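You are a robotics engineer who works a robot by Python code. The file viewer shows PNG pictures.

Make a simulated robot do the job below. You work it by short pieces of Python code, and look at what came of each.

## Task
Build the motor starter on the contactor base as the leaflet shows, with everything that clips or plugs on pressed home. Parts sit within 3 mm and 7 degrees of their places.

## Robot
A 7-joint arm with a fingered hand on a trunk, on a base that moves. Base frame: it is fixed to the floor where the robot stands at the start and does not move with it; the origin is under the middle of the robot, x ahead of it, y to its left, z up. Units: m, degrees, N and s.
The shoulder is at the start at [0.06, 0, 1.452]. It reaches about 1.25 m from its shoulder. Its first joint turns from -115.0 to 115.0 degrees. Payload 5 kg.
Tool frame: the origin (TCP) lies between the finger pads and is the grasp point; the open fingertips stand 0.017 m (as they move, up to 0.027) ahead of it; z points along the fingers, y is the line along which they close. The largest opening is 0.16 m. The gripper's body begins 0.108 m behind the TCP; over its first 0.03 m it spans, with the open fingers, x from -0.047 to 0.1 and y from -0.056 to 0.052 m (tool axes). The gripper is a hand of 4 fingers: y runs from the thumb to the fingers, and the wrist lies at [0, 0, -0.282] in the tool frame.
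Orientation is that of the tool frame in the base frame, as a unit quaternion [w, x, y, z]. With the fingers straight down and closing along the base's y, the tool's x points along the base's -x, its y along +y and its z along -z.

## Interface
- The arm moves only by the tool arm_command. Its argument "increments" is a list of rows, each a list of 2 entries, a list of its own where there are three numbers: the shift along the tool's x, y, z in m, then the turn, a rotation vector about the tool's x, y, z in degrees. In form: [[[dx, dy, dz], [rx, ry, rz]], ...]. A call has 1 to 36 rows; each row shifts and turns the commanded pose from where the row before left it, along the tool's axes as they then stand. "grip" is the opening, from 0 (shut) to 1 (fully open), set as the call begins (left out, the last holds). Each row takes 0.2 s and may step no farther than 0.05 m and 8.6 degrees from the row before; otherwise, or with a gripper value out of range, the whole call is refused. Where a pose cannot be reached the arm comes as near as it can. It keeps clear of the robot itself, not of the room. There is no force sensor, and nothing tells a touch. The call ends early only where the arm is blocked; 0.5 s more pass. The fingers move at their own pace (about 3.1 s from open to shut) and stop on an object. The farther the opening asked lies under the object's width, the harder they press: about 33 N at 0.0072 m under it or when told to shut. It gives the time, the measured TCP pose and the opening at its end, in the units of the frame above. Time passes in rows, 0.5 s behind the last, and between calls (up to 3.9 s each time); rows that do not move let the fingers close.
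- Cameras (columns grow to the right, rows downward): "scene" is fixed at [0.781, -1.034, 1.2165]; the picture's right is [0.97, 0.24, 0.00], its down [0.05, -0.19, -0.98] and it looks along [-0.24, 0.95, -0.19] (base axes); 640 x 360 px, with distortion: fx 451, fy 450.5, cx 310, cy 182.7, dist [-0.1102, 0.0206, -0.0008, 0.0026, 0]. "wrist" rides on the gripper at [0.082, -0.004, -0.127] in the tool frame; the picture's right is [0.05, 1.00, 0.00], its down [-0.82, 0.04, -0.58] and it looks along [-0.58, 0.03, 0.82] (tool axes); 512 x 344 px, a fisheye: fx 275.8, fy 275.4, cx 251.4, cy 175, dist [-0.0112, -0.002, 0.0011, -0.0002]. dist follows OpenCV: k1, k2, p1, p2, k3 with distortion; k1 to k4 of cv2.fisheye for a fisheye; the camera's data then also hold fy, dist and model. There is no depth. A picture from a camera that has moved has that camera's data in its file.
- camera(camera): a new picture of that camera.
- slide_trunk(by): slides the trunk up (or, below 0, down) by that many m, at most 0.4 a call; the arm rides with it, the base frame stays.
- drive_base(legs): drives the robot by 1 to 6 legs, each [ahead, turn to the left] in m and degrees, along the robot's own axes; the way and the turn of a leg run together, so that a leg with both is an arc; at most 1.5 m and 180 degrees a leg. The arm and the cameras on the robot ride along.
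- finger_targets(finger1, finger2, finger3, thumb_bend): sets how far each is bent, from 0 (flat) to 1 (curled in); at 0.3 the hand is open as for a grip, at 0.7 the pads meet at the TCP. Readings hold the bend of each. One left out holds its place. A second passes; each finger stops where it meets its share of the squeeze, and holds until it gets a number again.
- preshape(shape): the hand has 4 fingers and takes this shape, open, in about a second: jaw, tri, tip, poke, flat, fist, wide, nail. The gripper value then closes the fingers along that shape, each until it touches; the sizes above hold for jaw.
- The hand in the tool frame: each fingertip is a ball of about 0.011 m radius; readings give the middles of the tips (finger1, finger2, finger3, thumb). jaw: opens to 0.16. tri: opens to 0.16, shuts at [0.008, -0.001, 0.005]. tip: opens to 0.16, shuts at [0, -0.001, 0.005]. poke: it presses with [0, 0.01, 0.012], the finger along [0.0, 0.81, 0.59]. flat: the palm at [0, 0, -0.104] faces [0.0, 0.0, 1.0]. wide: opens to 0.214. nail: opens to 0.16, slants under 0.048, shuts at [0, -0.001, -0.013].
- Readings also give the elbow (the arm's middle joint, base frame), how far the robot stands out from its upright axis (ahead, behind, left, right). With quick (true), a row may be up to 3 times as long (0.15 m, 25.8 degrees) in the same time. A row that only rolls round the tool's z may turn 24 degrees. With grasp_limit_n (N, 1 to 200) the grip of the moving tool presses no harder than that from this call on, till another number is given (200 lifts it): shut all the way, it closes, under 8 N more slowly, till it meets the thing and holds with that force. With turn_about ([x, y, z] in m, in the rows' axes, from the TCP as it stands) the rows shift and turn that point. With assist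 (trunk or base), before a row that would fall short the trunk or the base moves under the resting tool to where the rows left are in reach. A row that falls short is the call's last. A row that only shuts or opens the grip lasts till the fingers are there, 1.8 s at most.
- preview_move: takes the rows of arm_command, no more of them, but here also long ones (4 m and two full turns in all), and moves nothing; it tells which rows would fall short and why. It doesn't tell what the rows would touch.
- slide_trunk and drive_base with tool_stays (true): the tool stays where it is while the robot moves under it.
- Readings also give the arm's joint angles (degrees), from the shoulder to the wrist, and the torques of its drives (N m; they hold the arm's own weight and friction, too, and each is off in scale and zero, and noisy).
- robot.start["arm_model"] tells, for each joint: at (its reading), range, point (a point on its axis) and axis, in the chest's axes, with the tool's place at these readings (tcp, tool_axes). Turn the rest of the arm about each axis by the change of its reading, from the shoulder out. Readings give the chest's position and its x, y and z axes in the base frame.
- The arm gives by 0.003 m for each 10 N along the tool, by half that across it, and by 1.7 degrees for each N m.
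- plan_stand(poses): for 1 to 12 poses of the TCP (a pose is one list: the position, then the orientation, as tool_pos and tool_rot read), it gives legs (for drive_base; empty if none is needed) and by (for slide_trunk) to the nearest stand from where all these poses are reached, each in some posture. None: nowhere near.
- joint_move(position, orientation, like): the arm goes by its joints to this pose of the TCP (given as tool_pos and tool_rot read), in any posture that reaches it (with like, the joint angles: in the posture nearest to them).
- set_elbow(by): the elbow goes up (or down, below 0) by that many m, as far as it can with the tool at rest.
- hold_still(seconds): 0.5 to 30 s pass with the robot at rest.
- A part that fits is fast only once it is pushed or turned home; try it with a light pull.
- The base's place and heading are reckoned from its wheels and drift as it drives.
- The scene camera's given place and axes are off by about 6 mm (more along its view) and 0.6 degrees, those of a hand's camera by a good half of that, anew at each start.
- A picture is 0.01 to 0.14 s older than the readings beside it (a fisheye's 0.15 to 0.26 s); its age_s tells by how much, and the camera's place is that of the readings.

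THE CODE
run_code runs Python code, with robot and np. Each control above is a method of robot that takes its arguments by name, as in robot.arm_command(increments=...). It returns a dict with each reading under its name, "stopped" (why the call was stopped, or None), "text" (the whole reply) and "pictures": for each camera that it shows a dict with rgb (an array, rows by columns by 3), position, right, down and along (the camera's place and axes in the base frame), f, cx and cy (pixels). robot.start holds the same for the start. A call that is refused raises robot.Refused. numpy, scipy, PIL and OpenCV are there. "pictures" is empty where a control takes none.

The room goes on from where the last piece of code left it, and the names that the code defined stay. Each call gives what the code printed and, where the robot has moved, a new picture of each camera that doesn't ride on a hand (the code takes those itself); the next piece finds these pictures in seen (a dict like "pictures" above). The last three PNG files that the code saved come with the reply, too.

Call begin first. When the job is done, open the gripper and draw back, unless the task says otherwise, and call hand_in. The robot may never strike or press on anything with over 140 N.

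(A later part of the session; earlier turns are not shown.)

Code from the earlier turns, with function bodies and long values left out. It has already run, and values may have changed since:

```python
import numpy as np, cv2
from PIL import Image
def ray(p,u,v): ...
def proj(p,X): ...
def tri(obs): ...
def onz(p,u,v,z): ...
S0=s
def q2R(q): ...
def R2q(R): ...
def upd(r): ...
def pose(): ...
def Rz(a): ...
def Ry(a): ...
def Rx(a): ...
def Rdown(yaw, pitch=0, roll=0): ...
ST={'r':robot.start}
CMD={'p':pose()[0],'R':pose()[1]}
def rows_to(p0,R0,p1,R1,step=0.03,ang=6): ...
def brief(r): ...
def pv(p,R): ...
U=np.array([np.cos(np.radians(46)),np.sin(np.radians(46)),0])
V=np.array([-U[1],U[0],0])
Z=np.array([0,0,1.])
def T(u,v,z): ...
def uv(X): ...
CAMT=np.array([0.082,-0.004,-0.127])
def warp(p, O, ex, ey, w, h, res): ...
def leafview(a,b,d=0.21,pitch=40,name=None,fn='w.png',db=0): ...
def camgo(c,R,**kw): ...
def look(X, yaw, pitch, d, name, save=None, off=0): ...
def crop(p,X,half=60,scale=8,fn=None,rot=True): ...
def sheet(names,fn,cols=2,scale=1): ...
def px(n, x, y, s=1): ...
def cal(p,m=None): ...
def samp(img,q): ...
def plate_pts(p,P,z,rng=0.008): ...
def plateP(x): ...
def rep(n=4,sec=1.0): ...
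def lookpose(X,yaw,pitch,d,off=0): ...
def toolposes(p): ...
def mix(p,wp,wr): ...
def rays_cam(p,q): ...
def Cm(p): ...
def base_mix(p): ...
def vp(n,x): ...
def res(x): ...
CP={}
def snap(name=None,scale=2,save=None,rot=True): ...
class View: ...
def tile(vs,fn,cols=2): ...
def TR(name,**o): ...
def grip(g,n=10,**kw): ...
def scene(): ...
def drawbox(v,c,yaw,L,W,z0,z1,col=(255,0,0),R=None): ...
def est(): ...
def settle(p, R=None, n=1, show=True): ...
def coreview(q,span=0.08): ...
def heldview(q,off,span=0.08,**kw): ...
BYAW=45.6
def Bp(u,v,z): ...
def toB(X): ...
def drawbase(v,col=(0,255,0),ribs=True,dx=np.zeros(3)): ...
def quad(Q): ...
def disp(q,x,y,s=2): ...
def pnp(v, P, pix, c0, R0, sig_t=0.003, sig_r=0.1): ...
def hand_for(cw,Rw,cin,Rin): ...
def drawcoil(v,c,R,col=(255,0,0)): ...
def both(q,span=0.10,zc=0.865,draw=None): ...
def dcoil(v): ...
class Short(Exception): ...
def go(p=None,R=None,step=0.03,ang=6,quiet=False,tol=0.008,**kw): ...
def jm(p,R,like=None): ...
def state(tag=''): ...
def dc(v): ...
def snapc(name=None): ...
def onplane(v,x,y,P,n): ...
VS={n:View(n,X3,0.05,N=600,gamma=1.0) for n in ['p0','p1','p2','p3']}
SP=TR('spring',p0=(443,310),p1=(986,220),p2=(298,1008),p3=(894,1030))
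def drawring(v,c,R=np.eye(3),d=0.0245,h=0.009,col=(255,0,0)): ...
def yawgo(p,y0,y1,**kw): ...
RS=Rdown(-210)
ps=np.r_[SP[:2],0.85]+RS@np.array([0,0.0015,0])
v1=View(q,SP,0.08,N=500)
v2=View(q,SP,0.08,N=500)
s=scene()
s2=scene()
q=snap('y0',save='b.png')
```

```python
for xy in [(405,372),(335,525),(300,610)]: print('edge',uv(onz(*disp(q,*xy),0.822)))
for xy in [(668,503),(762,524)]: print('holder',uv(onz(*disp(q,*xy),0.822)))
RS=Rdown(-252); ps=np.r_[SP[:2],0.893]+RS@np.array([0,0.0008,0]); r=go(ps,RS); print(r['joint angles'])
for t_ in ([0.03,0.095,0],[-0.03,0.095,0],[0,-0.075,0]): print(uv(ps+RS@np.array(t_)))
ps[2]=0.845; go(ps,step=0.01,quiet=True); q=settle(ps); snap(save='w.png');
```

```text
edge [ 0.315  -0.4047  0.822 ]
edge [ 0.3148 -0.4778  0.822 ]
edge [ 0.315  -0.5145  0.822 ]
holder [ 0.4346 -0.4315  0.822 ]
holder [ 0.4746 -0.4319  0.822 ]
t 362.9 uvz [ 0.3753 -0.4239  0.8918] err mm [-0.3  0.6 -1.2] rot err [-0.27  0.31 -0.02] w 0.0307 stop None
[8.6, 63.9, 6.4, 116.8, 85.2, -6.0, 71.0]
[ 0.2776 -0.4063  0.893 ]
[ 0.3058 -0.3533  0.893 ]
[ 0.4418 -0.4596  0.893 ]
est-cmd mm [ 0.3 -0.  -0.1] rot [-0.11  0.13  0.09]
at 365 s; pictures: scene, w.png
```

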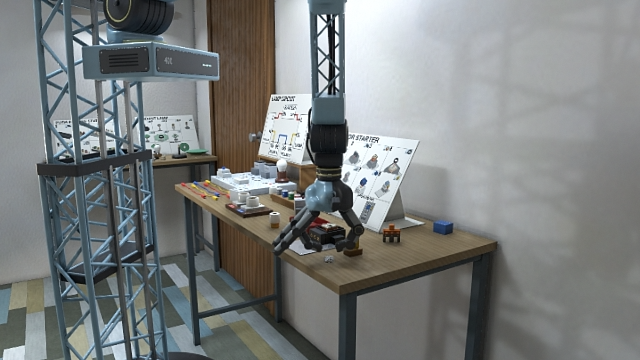

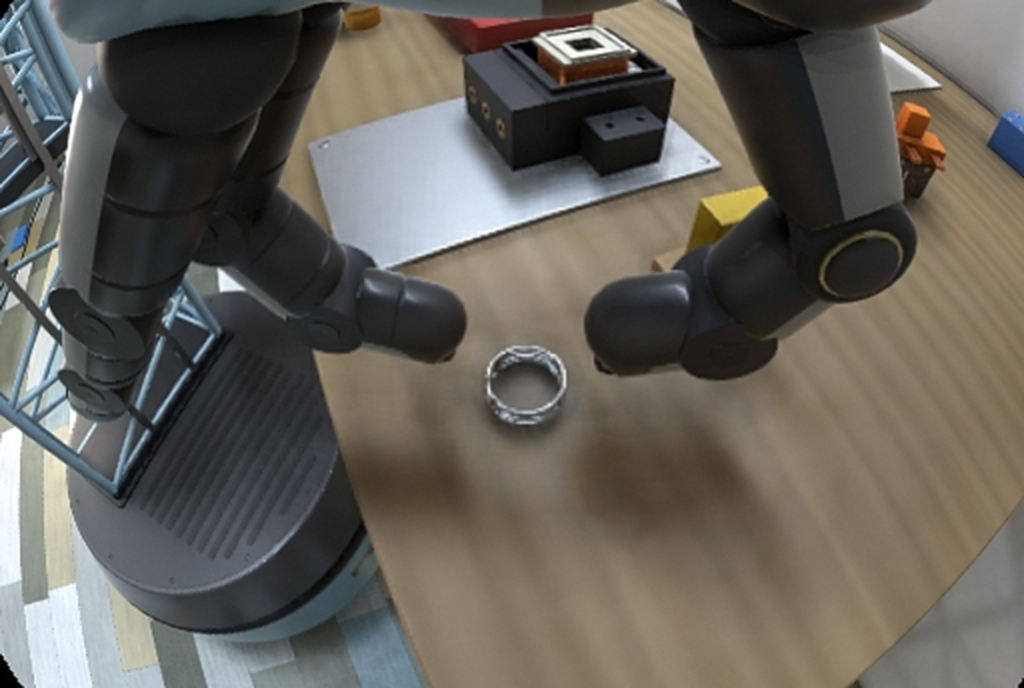

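```python
RS=Rdown(-248); ps=np.r_[SP[:2],0.8243]+RS@np.array([0,0.0010,0])
go(ps,RS,step=0.005,quiet=True); q=settle(ps); v1=View(q,SP,0.06,N=500); drawring(v1,SP); state()
if abs(q['t'][2]-ps[2])<0.0015:
    r=grip(0,20,grasp_limit_n=5); upd(robot.hold_still(seconds=2)); state(); print(ST['r']['fingertips'])
    q=snap('g6'); v2=View(q,SP,0.06,N=500); drawring(v2,SP); sin_=q['R'].T@(SP-q['t']); print(sin_)
    q=settle(ps+0.005*Z); upd(robot.hold_still(seconds=2)); q=snap('g7'); state(); v3=View(q,q['t']+q['R']@sin_,0.06,N=500); drawring(v3,q['t']+q['R']@sin_)
    tile([v1,v2,v3],'a.png',3)
```

```text
est-cmd mm [ 0.5  0.2 -0.2] rot [-0.08  0.13  0.  ]
 cmd z 824.3 w 0.0307 [0.0008, 0.0248, -0.0118] [-0.0004, -0.0276, -0.0134] [1.02, -42.26, 3.48, 0.42, -0.32, -0.04, -0.45]
 cmd z 824.3 w 0.0174 [0.0, 0.0177, -0.0134] [0.0002, -0.0227, -0.0144] [1.95, -42.22, 1.72, 0.72, -0.25, 0.13, -0.16]
[[0.0301, 0.1082, -0.0001], [0.0, 0.0177, -0.0134], [-0.0299, 0.1004, 0.0005], [0.0002, -0.0227, -0.0144]]
[-0.0001 -0.0009 -0.0017]
est-cmd mm [ 0.3 -0.5 -0.7] rot [-0.09  0.17  0.03]
 cmd z 829.3 w 0.0163 [0.0004, 0.017, -0.0113] [0.0002, -0.0227, -0.0144] [2.53, -41.84, 3.35, -0.86, -0.32, 0.06, -0.15]
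at 377 s; pictures: scene, a.png
```

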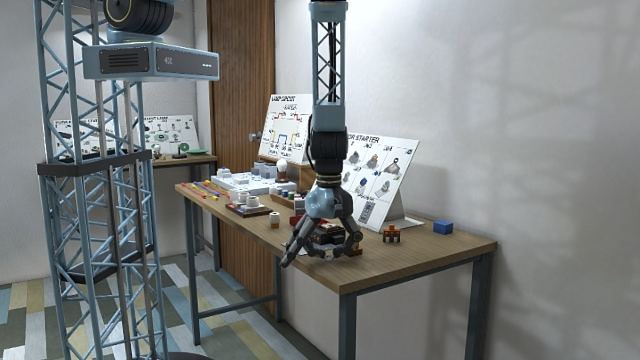

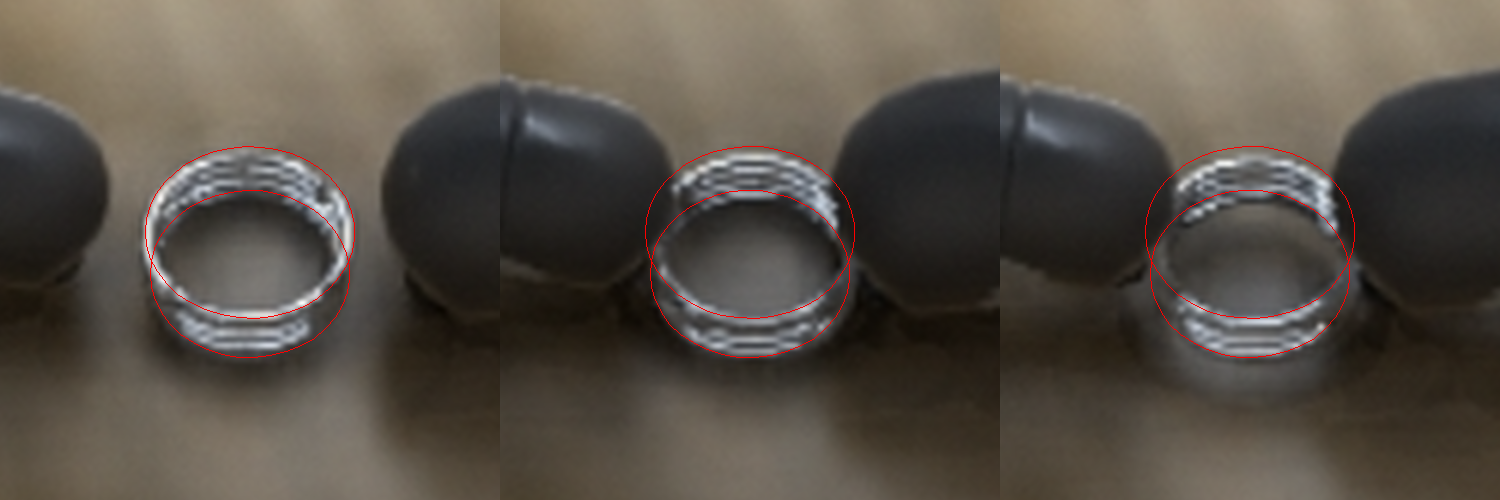

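```python
sin_=np.array([0.0002,-0.0012,-0.0014])
go(CMD['p']+0.075*Z,step=0.008,quiet=True); state()
go(Bp(0,0.0004,0.90)-RS@sin_,RS,step=0.015,quiet=True); state()
go(Bp(0,0.0004,0.877)-RS@sin_,RS,step=0.005,quiet=True); q=settle(CMD['p']); state()
def dring(v):
    drawring(v,v.p['t']+v.p['R']@sin_); drawbox(v,Bp(0,0.0004,0.866),BYAW,0.0265,0.0265,0.0024,0.0024,(0,0,255)); drawbox(v,Bp(0,0.0004,0.866),BYAW,0.038,0.031,0,0,(0,0,255))
both(q,span=0.075,zc=0.868,draw=dring)
```

```text
cmd z 904.3 w 0.0161 [0.0004, 0.017, -0.0113] [0.0002, -0.0227, -0.0144] [0.76, -40.7, 0.93, -0.74, -0.17, -0.21, 0.0]
 cmd z 898.6 w 0.0162 [0.0004, 0.017, -0.0113] [0.0002, -0.0227, -0.0144] [2.46, -41.55, 4.78, 0.17, -0.28, 0.06, -0.2]
est-cmd mm [ 1.3 -0.5  0.2] rot [-0.05  0.05  0.04]
 cmd z 875.6 w 0.0162 [0.0004, 0.017, -0.0113] [0.0002, -0.0227, -0.0144] [1.5, -40.56, 4.77, 0.36, -0.17, -0.08, -0.22]
at 385 s; pictures: scene, a.png
```

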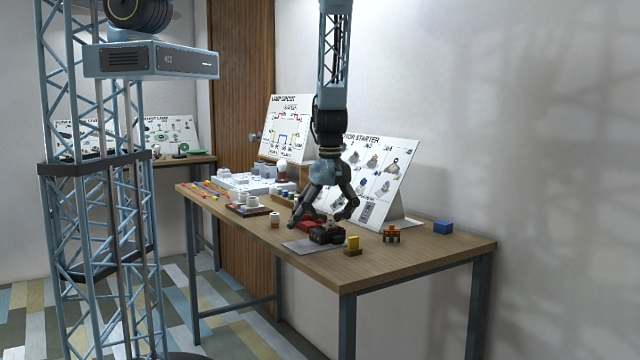

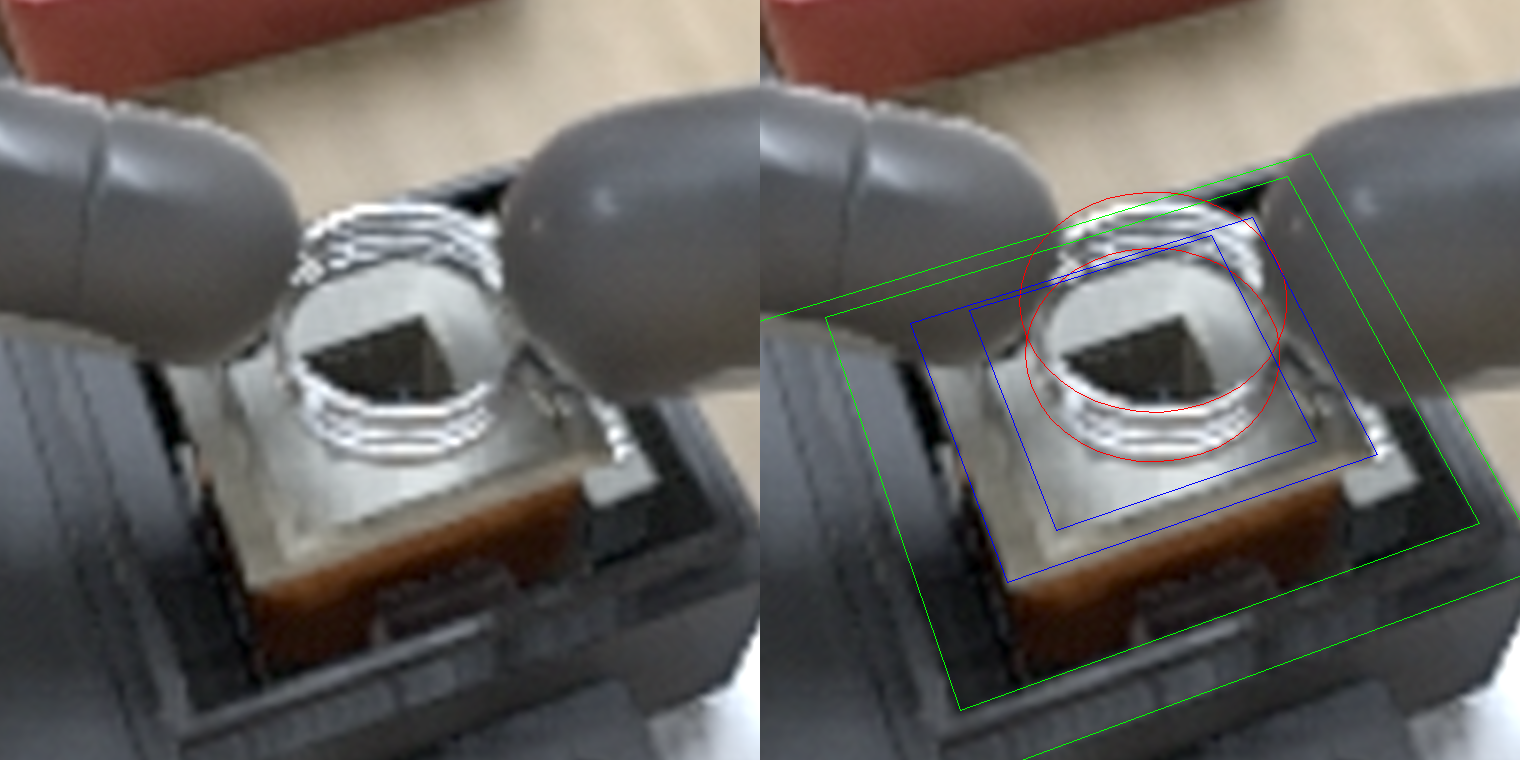

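```python
go(Bp(-0.001,0.0006,0.874)-RS@sin_,RS,step=0.002,quiet=True); q=settle(CMD['p']); print(toB(q['t']+q['R']@sin_)); vs=[both(q,span=0.075,zc=0.868,draw=dring)]
go(Bp(-0.001,0.0006,0.871)-RS@sin_,RS,step=0.001,quiet=True); q=settle(CMD['p']); state(); print(toB(q['t']+q['R']@sin_)); vs.append(both(q,span=0.075,zc=0.868,draw=dring))
tile(vs,'a.png')
```

```text
est-cmd mm [ 0.7 -0.4 -0.5] rot [-0.02  0.07 -0.01]
[-0.0003  0.0002  0.8735]
est-cmd mm [ 0.7 -0.9  0.7] rot [-0.04 -0.01  0.01]
 cmd z 869.6 w 0.0163 [0.0004, 0.017, -0.0113] [0.0002, -0.0227, -0.0144] [1.37, -38.7, 4.78, 2.03, -0.34, -0.08, -0.15]
[-0.0003 -0.0003  0.8717]
at 388 s; pictures: scene, a.png
```

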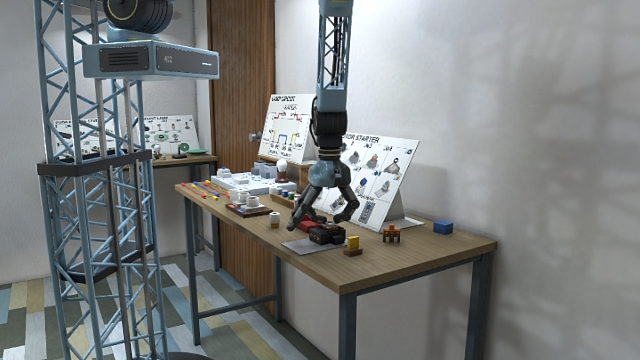

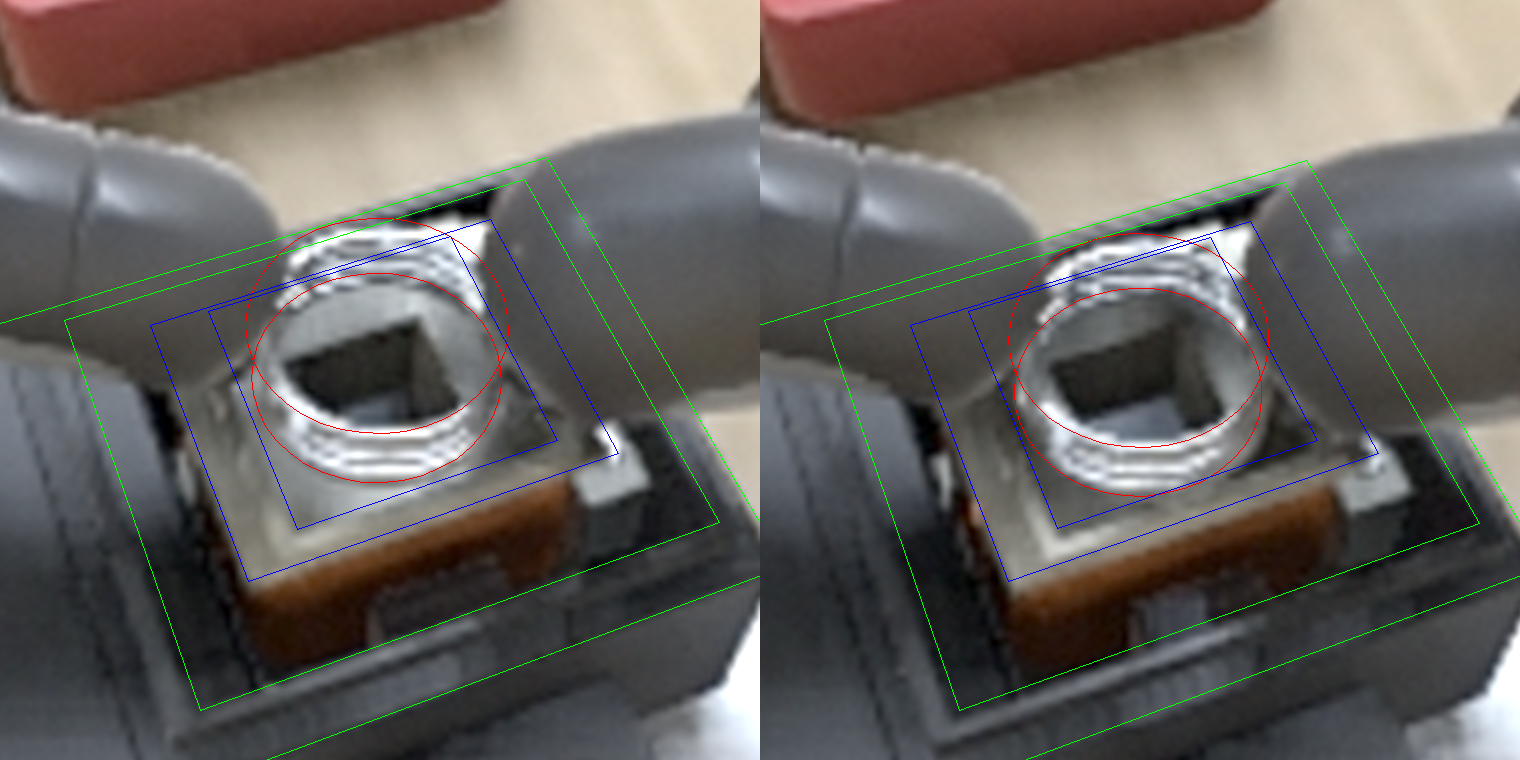

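```python
grip(0.17,8); state()
go(CMD['p']+0.05*Z,step=0.006,quiet=True); grip(0.6,8)
def look(X,yaw,pitch,d,name,save=None,off=0,zmin=0.905):
    tp,R=lookpose(X,yaw,pitch,d,off)
    while tp[2]<zmin+0.03*abs(np.sin(np.radians(pitch))):
        d+=0.002; tp,R=lookpose(X,yaw,pitch,d,off)
    go(tp,R,quiet=True,ang=8); upd(robot.hold_still(seconds=0.5)); print(name,uv(tp),ST['r']['joint angles'])
    return snap(name,save=save)
vs=[]
for nm,yaw,pit in [('s4a',-224,0),('s4b',-134,5),('s4c',-44,0)]:
    q=look(Bp(0,0,0.87),yaw,pit,0.2,nm,off=8,zmin=0.915); v=View(q,Bp(0,0,0.865),0.07,N=500,gamma=0.9); drawring(v,Bp(0,0.0004,0.8705)); vs.append(v)
tile(vs+[View(v.p,Bp(0,0,0.865),0.07,N=500) for v in vs],'a.png',3)
```

```text
cmd z 869.6 w 0.0273 [-0.0002, 0.0235, -0.0117] [0.0003, -0.0258, -0.0136] [2.84, -41.66, 5.47, 0.69, -0.11, -0.21, -0.19]
s4a [ 0.4613 -0.3073  0.9207] [-2.2, 61.6, 12.4, 119.8, 86.1, -11.0, 56.3]
s4b [ 0.4794 -0.3016  0.9197] [7.5, 66.6, 27.2, 115.3, 98.8, -28.5, -50.0]
s4c [ 0.4693 -0.2879  0.9207] [6.1, 64.7, 23.9, 120.2, 83.0, -21.7, -123.7]
at 404 s; pictures: scene, a.png
```

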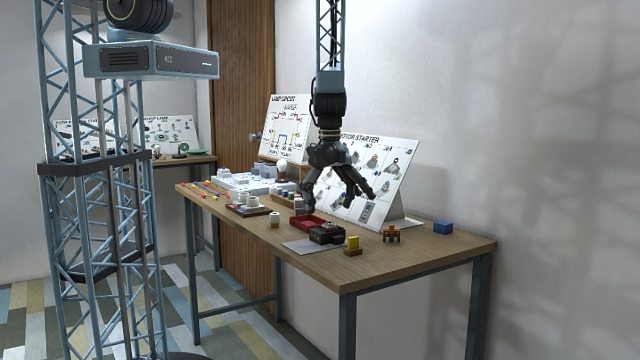

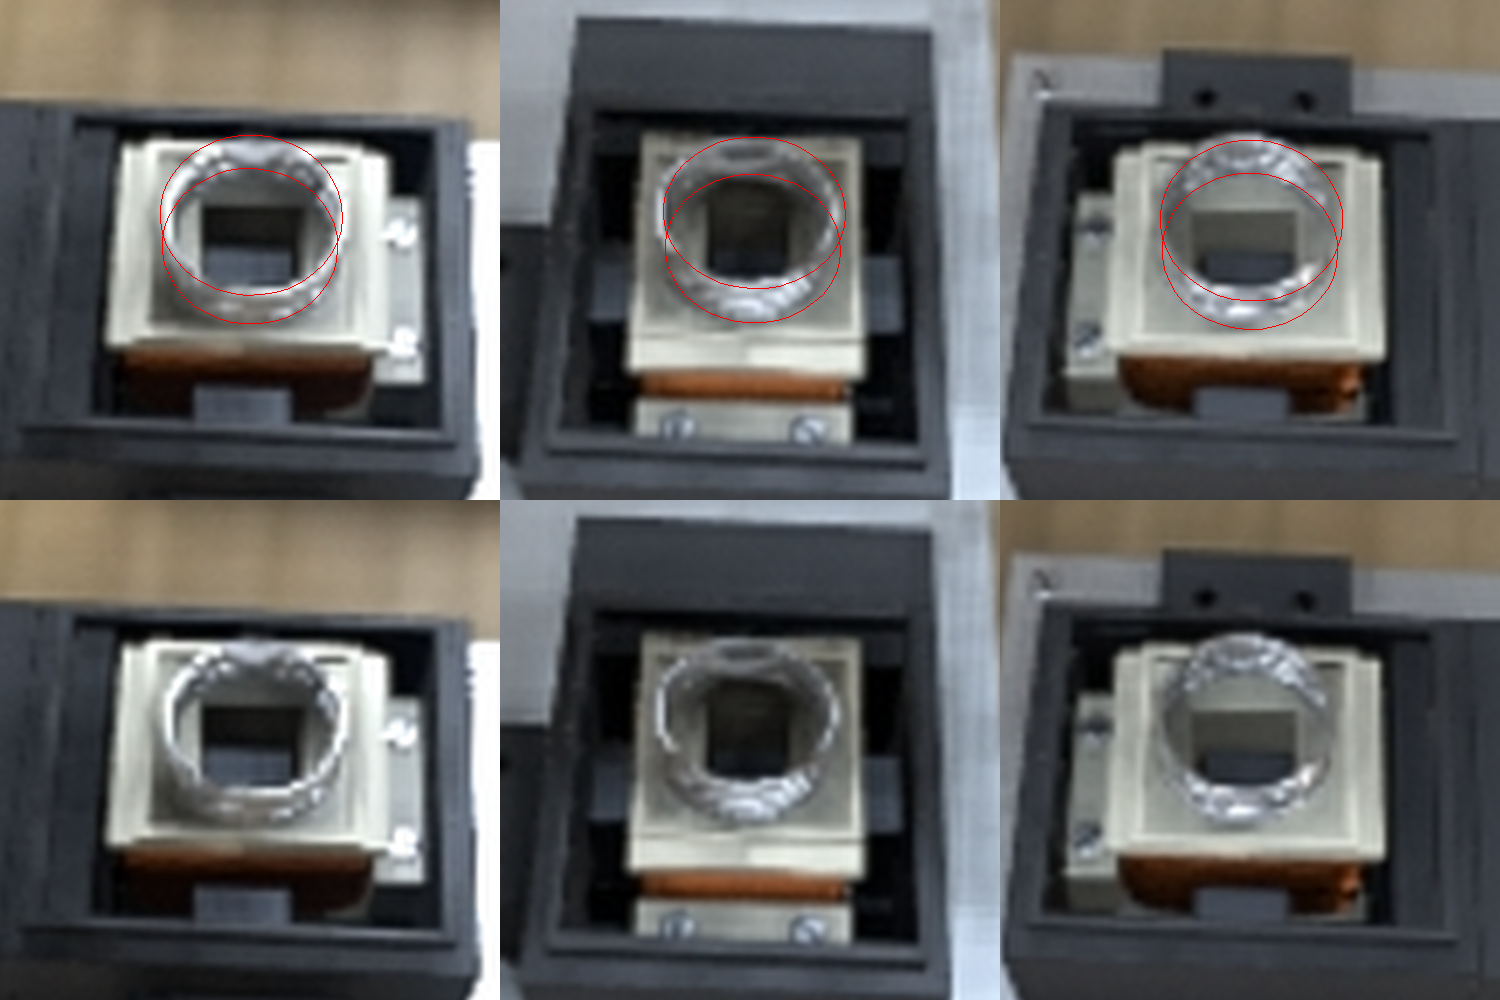

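```python
go(T(0.50,-0.38,0.99),Rdown(-44),quiet=True)
jm(T(0.52,-0.40,0.99),Rdown(-44),like=[-10,56,0,118,0,5,-30])
X4=T(0.618,-0.398,0.845)
for i,(yaw,pit,d,off_) in enumerate([(-79,0,0.22,8),(-79,25,0.26,0),(-30,-10,0.21,8),(11,15,0.27,0),(101,22,0.27,0)]):
    if i==4: go(T(0.53,-0.45,0.95),Rdown(60),quiet=True)
    if i==3: go(T(0.55,-0.40,0.95),Rdown(-10),quiet=True)
    if i==1: 
        tp,R=lookpose(X4,yaw,pit,d,off_); print('cam',uv(tp+R@CAMT)); continue
    look(X4,yaw,pit,d,'r%d'%i,off=off_,zmin=0.915)
VS={n:View(n,X4,0.08,N=720,gamma=0.8) for n in ['r0','r2','r3','r4']}
tile(list(VS.values()),'a.png',2); sheet(list(VS),'b.png',2)
```

```text
t 410.2 uvz [ 0.5178 -0.4001  0.9898] err mm [-2.2 -0.1 -0.2] rot err [-0.02 -0.26 -0.05] w 0.0954 stop None
[-8.1, 55.1, 1.3, 109.8, -3.7, 15.0, -33.6]
r0 [ 0.6326 -0.3841  0.9153] [-19.7, 67.0, -5.1, 92.1, 13.5, 21.4, -5.8]
cam [ 0.7475 -0.213   0.9738]
r2 [ 0.6198 -0.3888  0.9215] [-4.9, 68.8, 10.4, 87.4, -6.0, 32.0, -45.4]
r3 [ 0.5344 -0.3346  0.9237] [-25.8, 62.1, -10.2, 118.9, -21.1, -16.3, -57.5]
r4 [ 0.535  -0.5095  0.9265] [39.1, 84.2, 49.8, 88.2, -52.9, 41.5, -167.0]
at 422 s; pictures: scene, a.png, b.png
```

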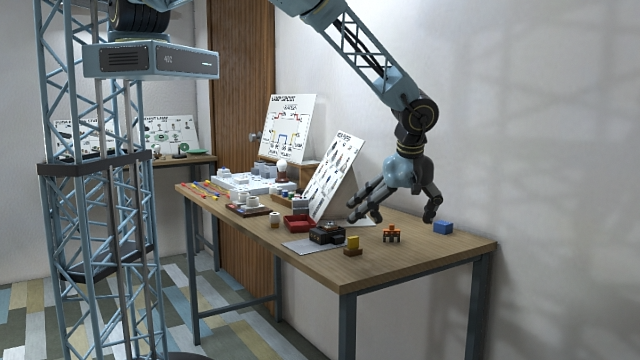

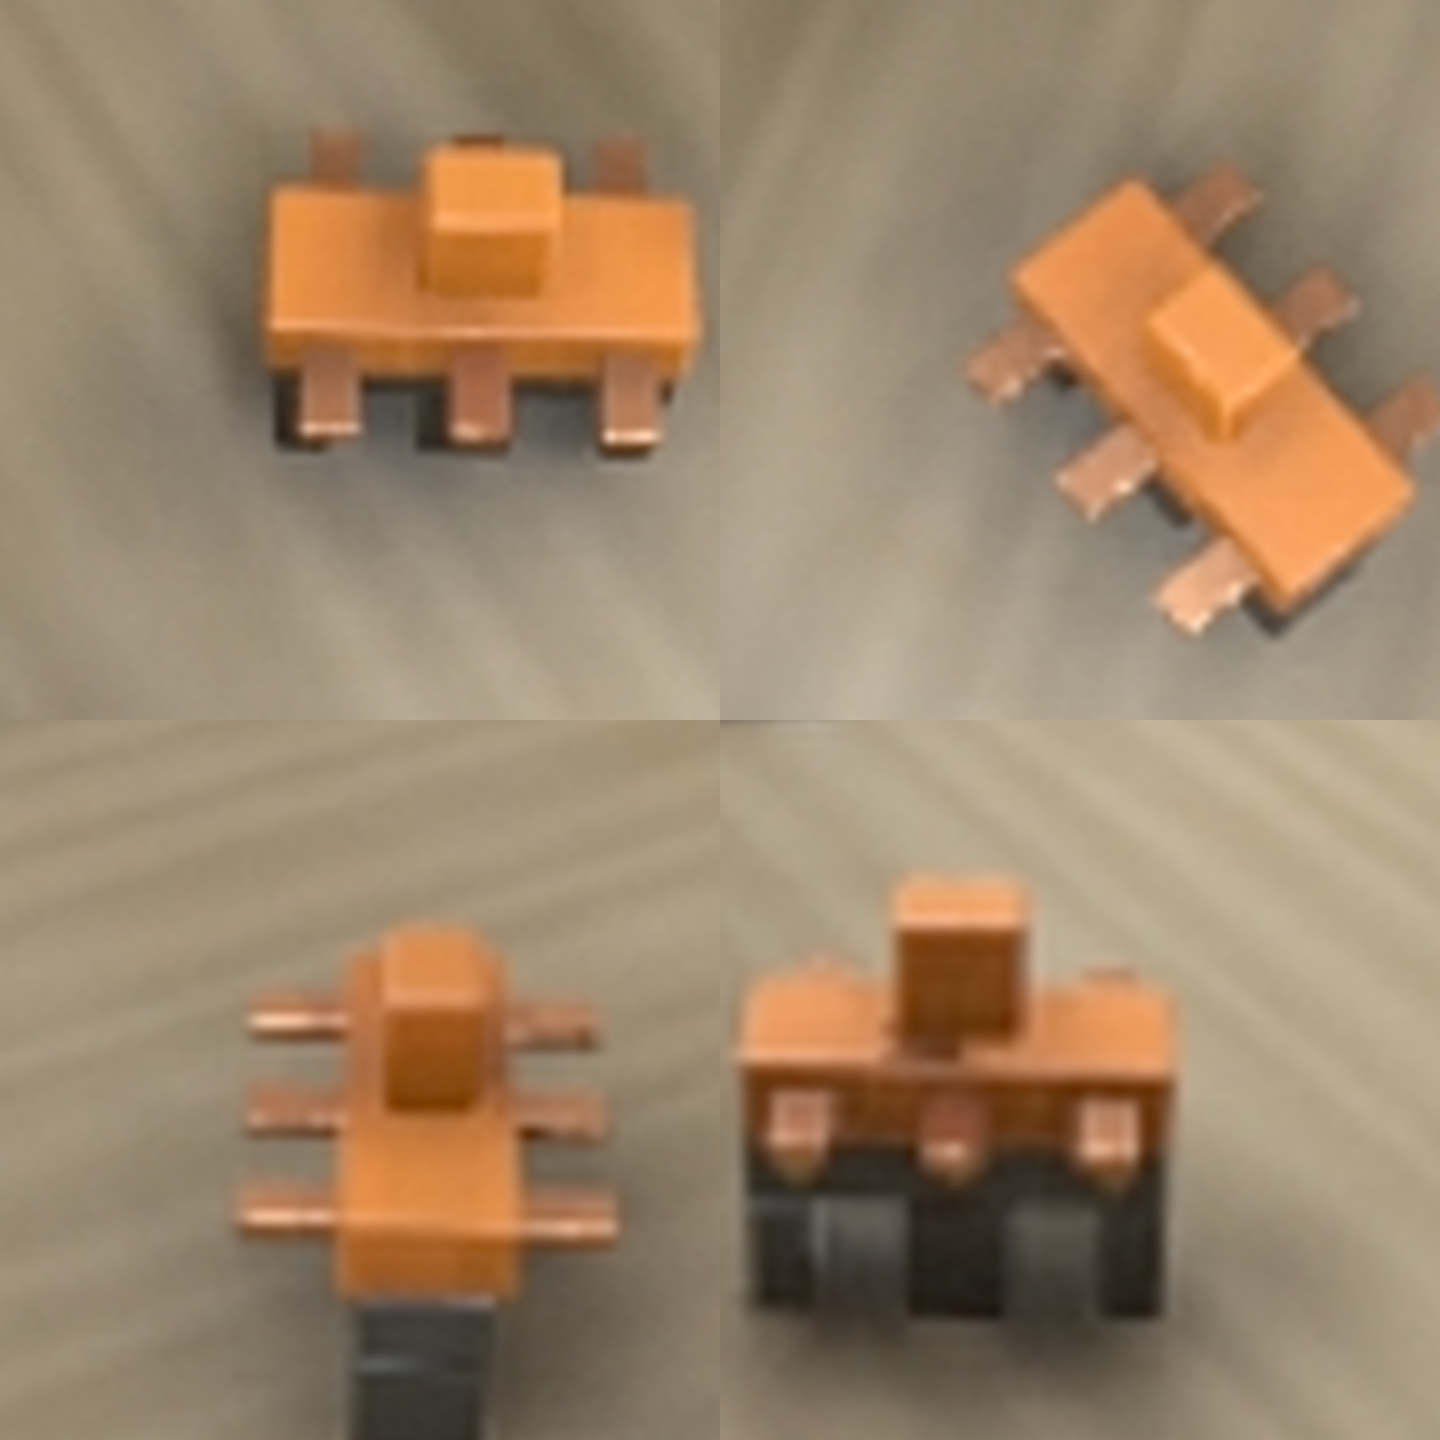

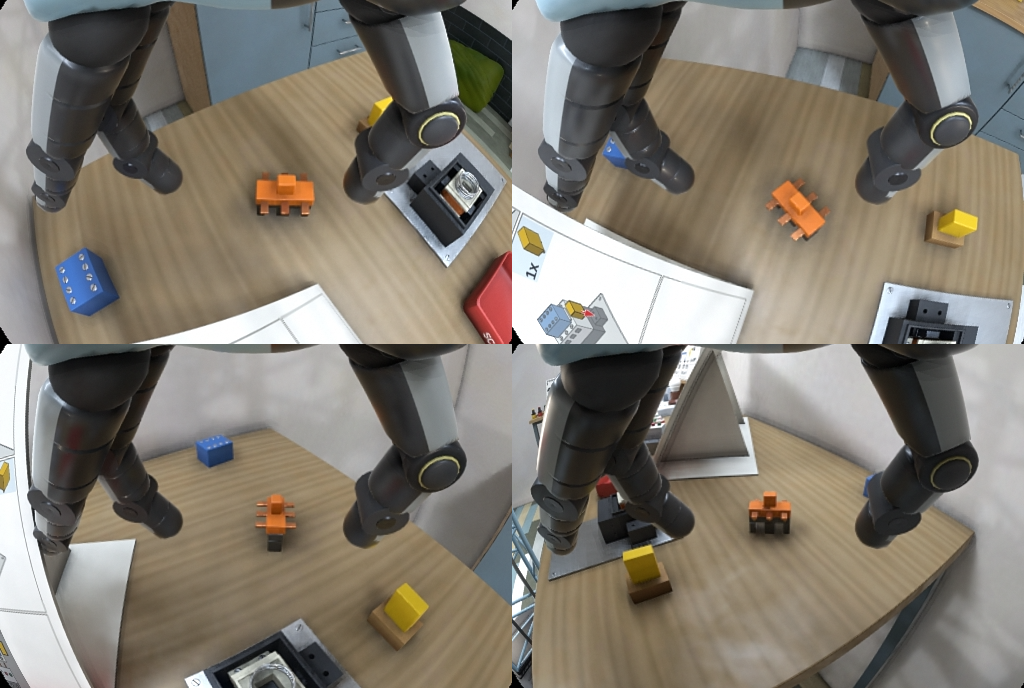

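```python
go(T(0.50,-0.50,1.05),Rdown(60),quiet=True); go(T(0.45,-0.48,1.12),Rdown(46))
s=scene()
tile([View(x,T(0.55,-0.2,0.9),0.7,N=760,gamma=0.8) for x in (S0,s)],'a.png',2)
snap('lv0',save='w.png');
```

```text
t 424.9 uvz [ 0.4493 -0.4793  1.1201] err mm [-0.7  0.7  0.1] rot err [0.04 0.11 0.05] w 0.0958 stop None
at 425 s; pictures: scene, a.png, w.png
```

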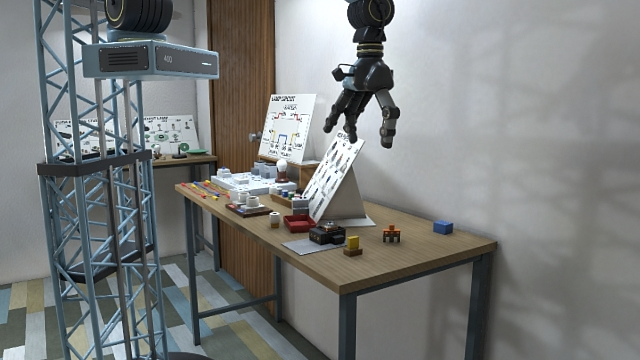

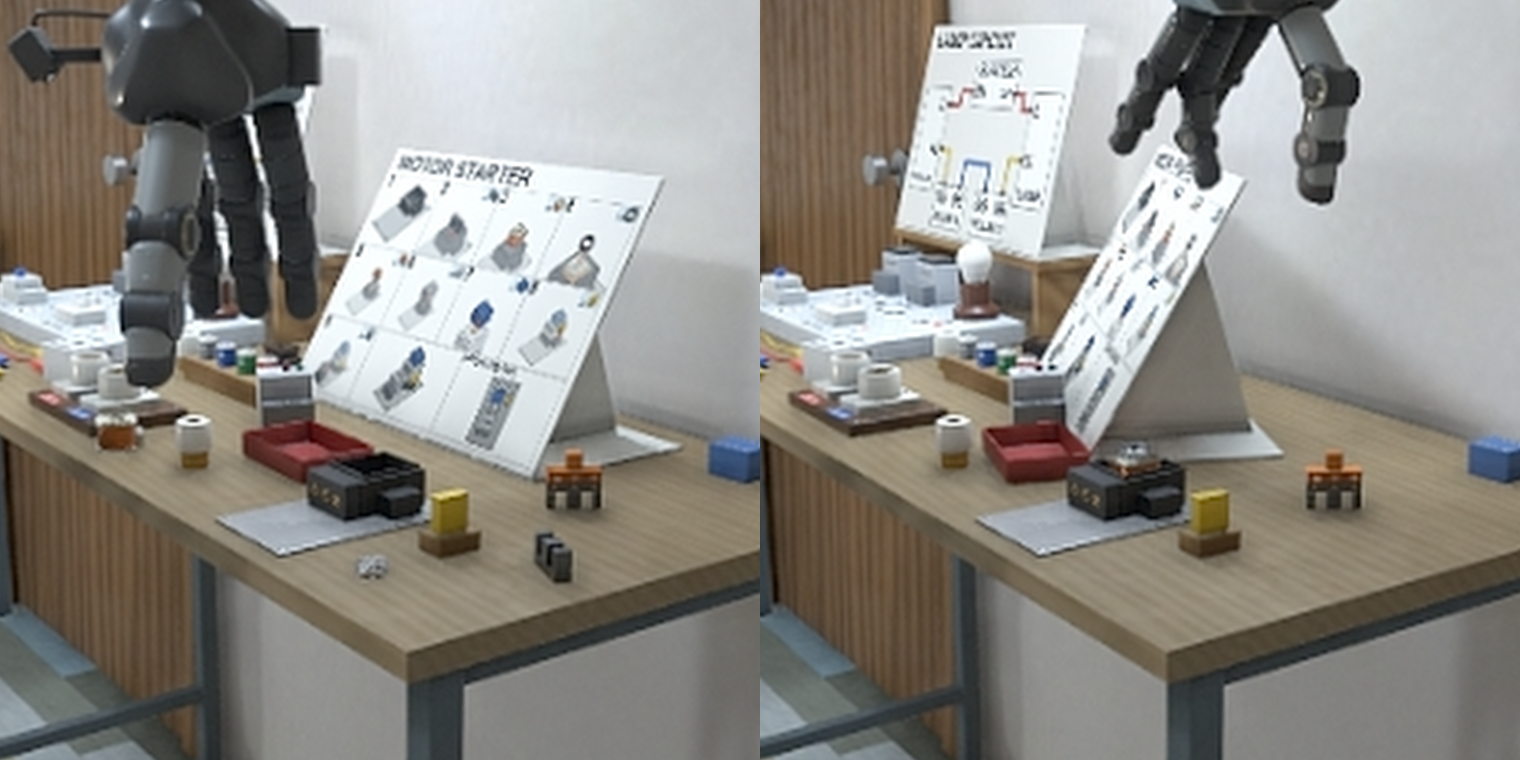

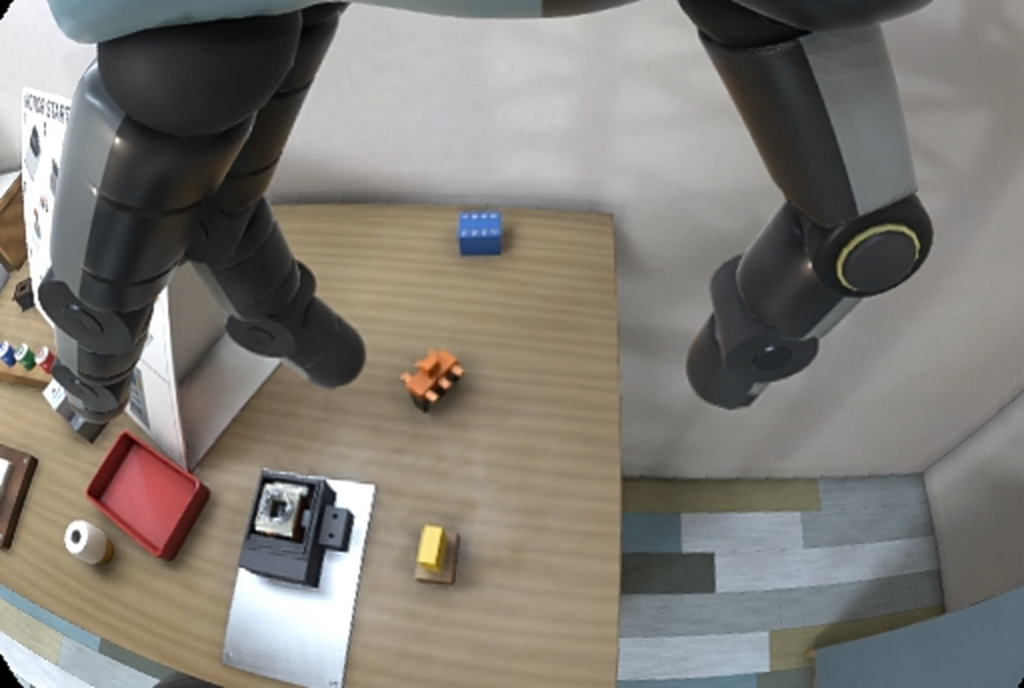

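```python
go(T(0.45,-0.42,1.16),Rdown(46),quiet=True); upd(robot.preshape(shape='wide'))
jm(T(0.45,-0.40,1.16),Rdown(46),like=[-10,45,0,120,0,15,-120])
def shot(c,R,name,save=None):
    go(np.array(c)-R@CAMT,R,quiet=True); upd(robot.hold_still(seconds=0.5)); print(uv(CMD['p'])); return snap(name,save=save)
shot(T(0.48,-0.30,1.29),Rdown(46,-10),'lv1','a.png')
shot(T(0.48,-0.0,1.29),Rdown(46,-10),'lv2','b.png')
def top(n,z=0.822,u1=0.9,v1=0.35,w=0.95,h=0.6,res=1500):
    return Image.fromarray(warp(CP[n],T(u1,v1,z),-V,-U,w,h,res))
tile([top(n,res=800) for n in ['ov2','ov3','lv2','lv1']],'c.png',2)
```

```text
t 429.5 uvz [ 0.4487 -0.4003  1.1602] err mm [-1.3 -0.3  0.2] rot err [ 0.06 -0.15 -0.2 ] w 0.2135 stop None
[-0.6, 34.1, 5.0, 122.0, -6.5, 24.0, -125.2]
[ 0.5387 -0.296   1.1507]
[0.5387 0.004  1.1507]
at 435 s; pictures: scene, a.png, b.png, c.png
```

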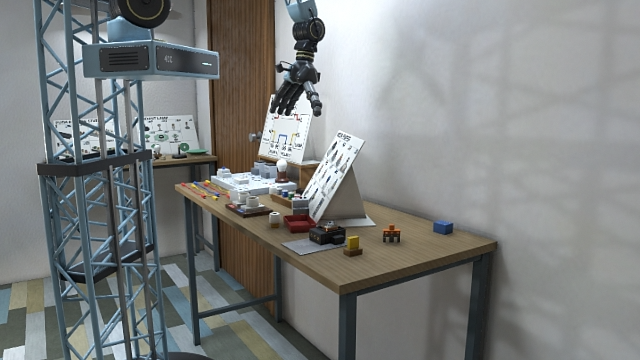

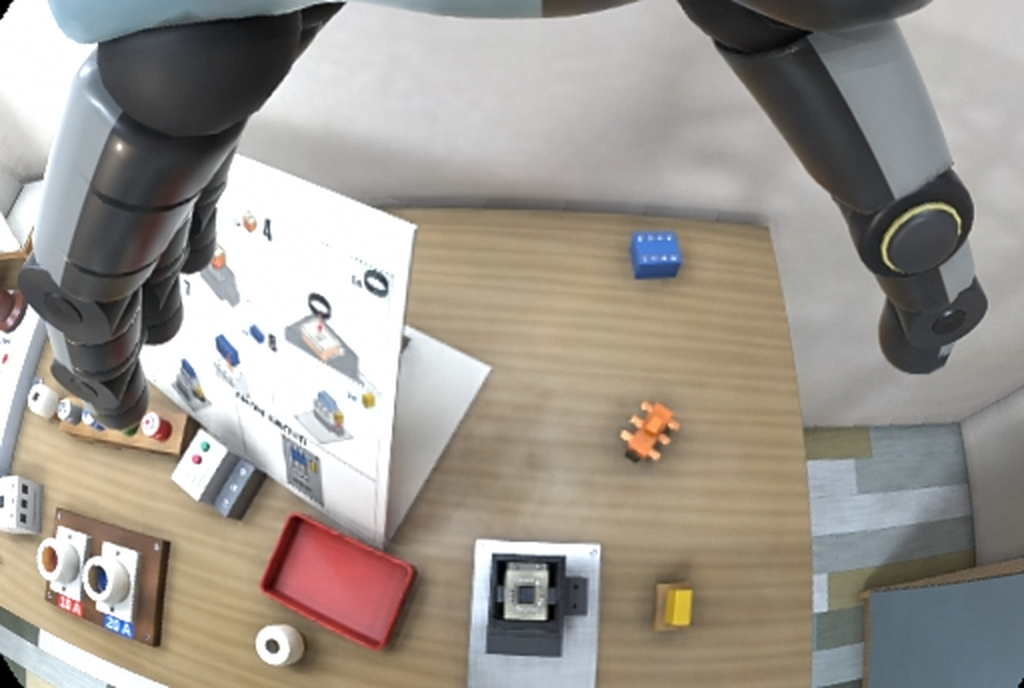

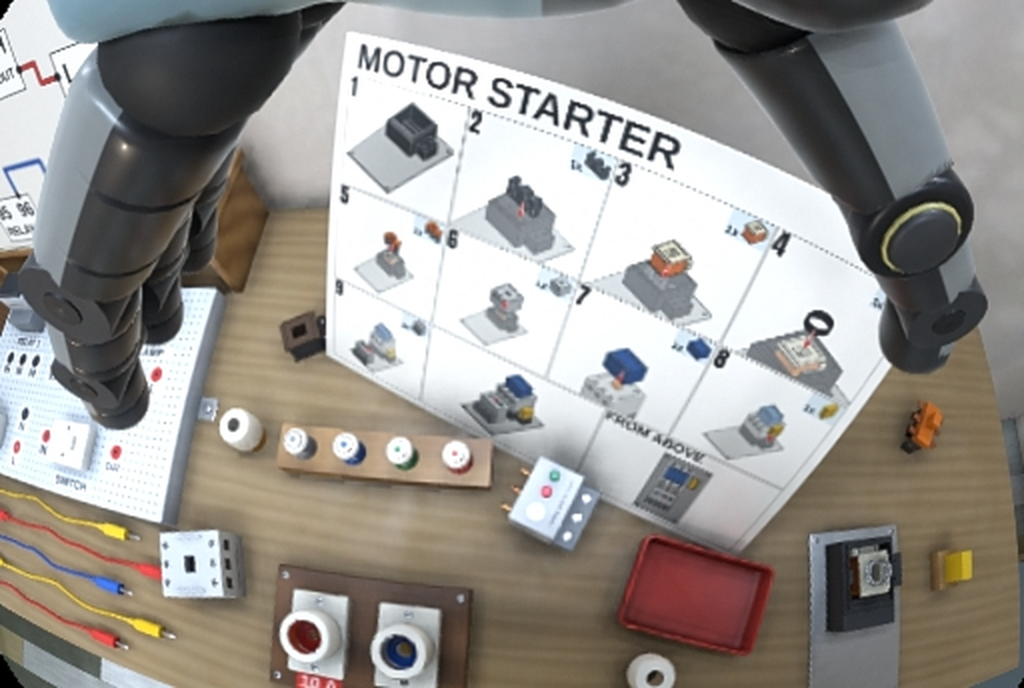

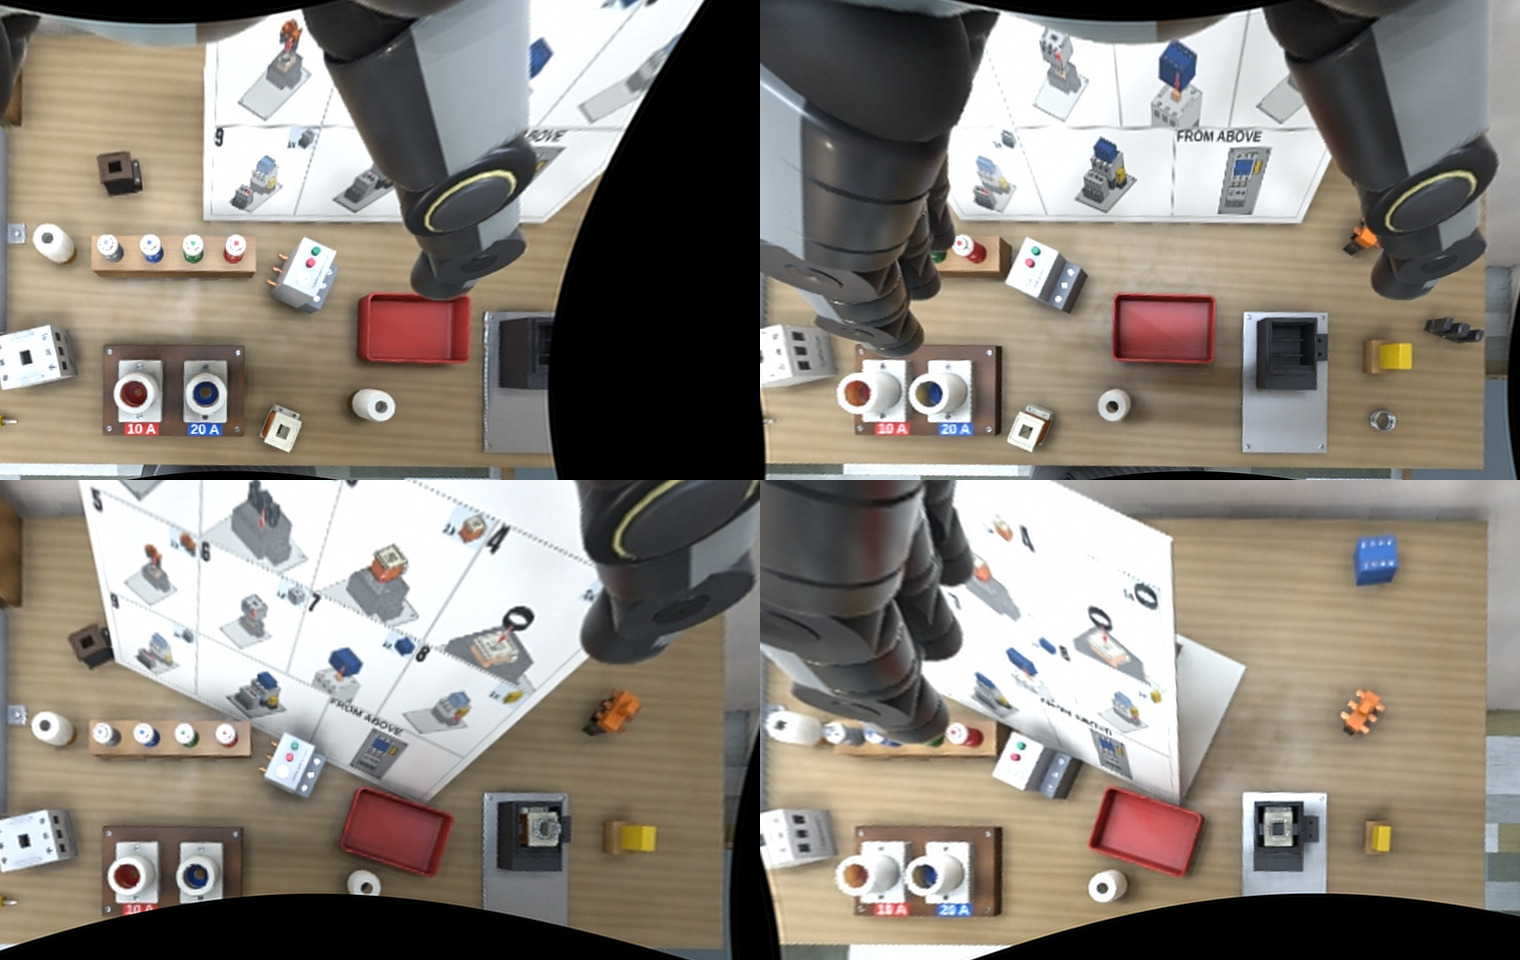

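```python
def D(n,x,y,s=2): return disp(CP[n],x,y,s)
def T2(name,*o):
    X,e=tri(o); print(name,np.round(uv(X)*1000,1),np.round(np.array(e)*1000,1)); return X
oBR=T2('old BR',D('ov3',775,243),D('ov4',396,337),D('b1',589,88),D('b2',579,170),D('b3',573,234))
print('old BL',uv(onz(*D('ov2',548,224),0.823)))
nBR=T2('new BR',D('lv1',385,550),D('lv2',741,552),D('lv0',187,470)); print(uv(onz(*D('lv1',385,550),0.823)))
nBL=onz(*D('lv2',327,354),0.823); print('new BL',uv(nBL))
eL=(nBL-nBR); eL[2]=0; eL/=np.linalg.norm(eL); print(np.degrees(np.arctan2(eL@V,eL@U)))
o,d=ray(*D('lv1',417,225)); nTR=o+d*((nBR-o)@eL)/(d@eL); print('new TR',uv(nTR))
o,d=ray(*D('lv2',347,31)); nTL=o+d*((nBL-o)@eL)/(d@eL); print('new TL',uv(nTL))
for X,B in ((nTR,nBR),(nTL,nBL)): print(np.linalg.norm(X-B),np.degrees(np.arccos((X-B)[2]/np.linalg.norm(X-B))))
print('base rear right',uv(onz(*D('lv1',491,368),0.824)))
print('wall/table back',uv(onz(*D('lv1',600,213),0.822)),uv(onz(*D('lv1',768,226),0.822)))
print('burnt old',uv(onz(*D('ov2',406,147),0.8486)),'new',uv(onz(*D('lv2',299,330),0.8486)))
```

```text
old BR [ 620.4 -323.9  825.5] [1.8 0.6 0.3 0.3 1.1]
old BL [0.6253 0.0952 0.823 ]
new BR [ 494.5 -178.3  839.5] [2.6 2.8 2. ]
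[ 0.4936 -0.1762  0.823 ]
new BL [0.6731 0.2044 0.823 ]
64.98498985220763
new TR [ 0.6292 -0.2411  1.0885]
new TL [0.8096 0.1408 1.0854]
0.28995078893230347 30.82521222042848
0.30251379338151024 29.849055784814894
base rear right [ 0.6656 -0.2572  0.824 ]
wall/table back [ 0.8509 -0.3625  0.822 ] [ 0.8495 -0.5592  0.822 ]
burnt old [0.6728 0.1984 0.8486] new [0.6859 0.2278 0.8486]
at 435 s; pictures: none, as the robot has not moved
```

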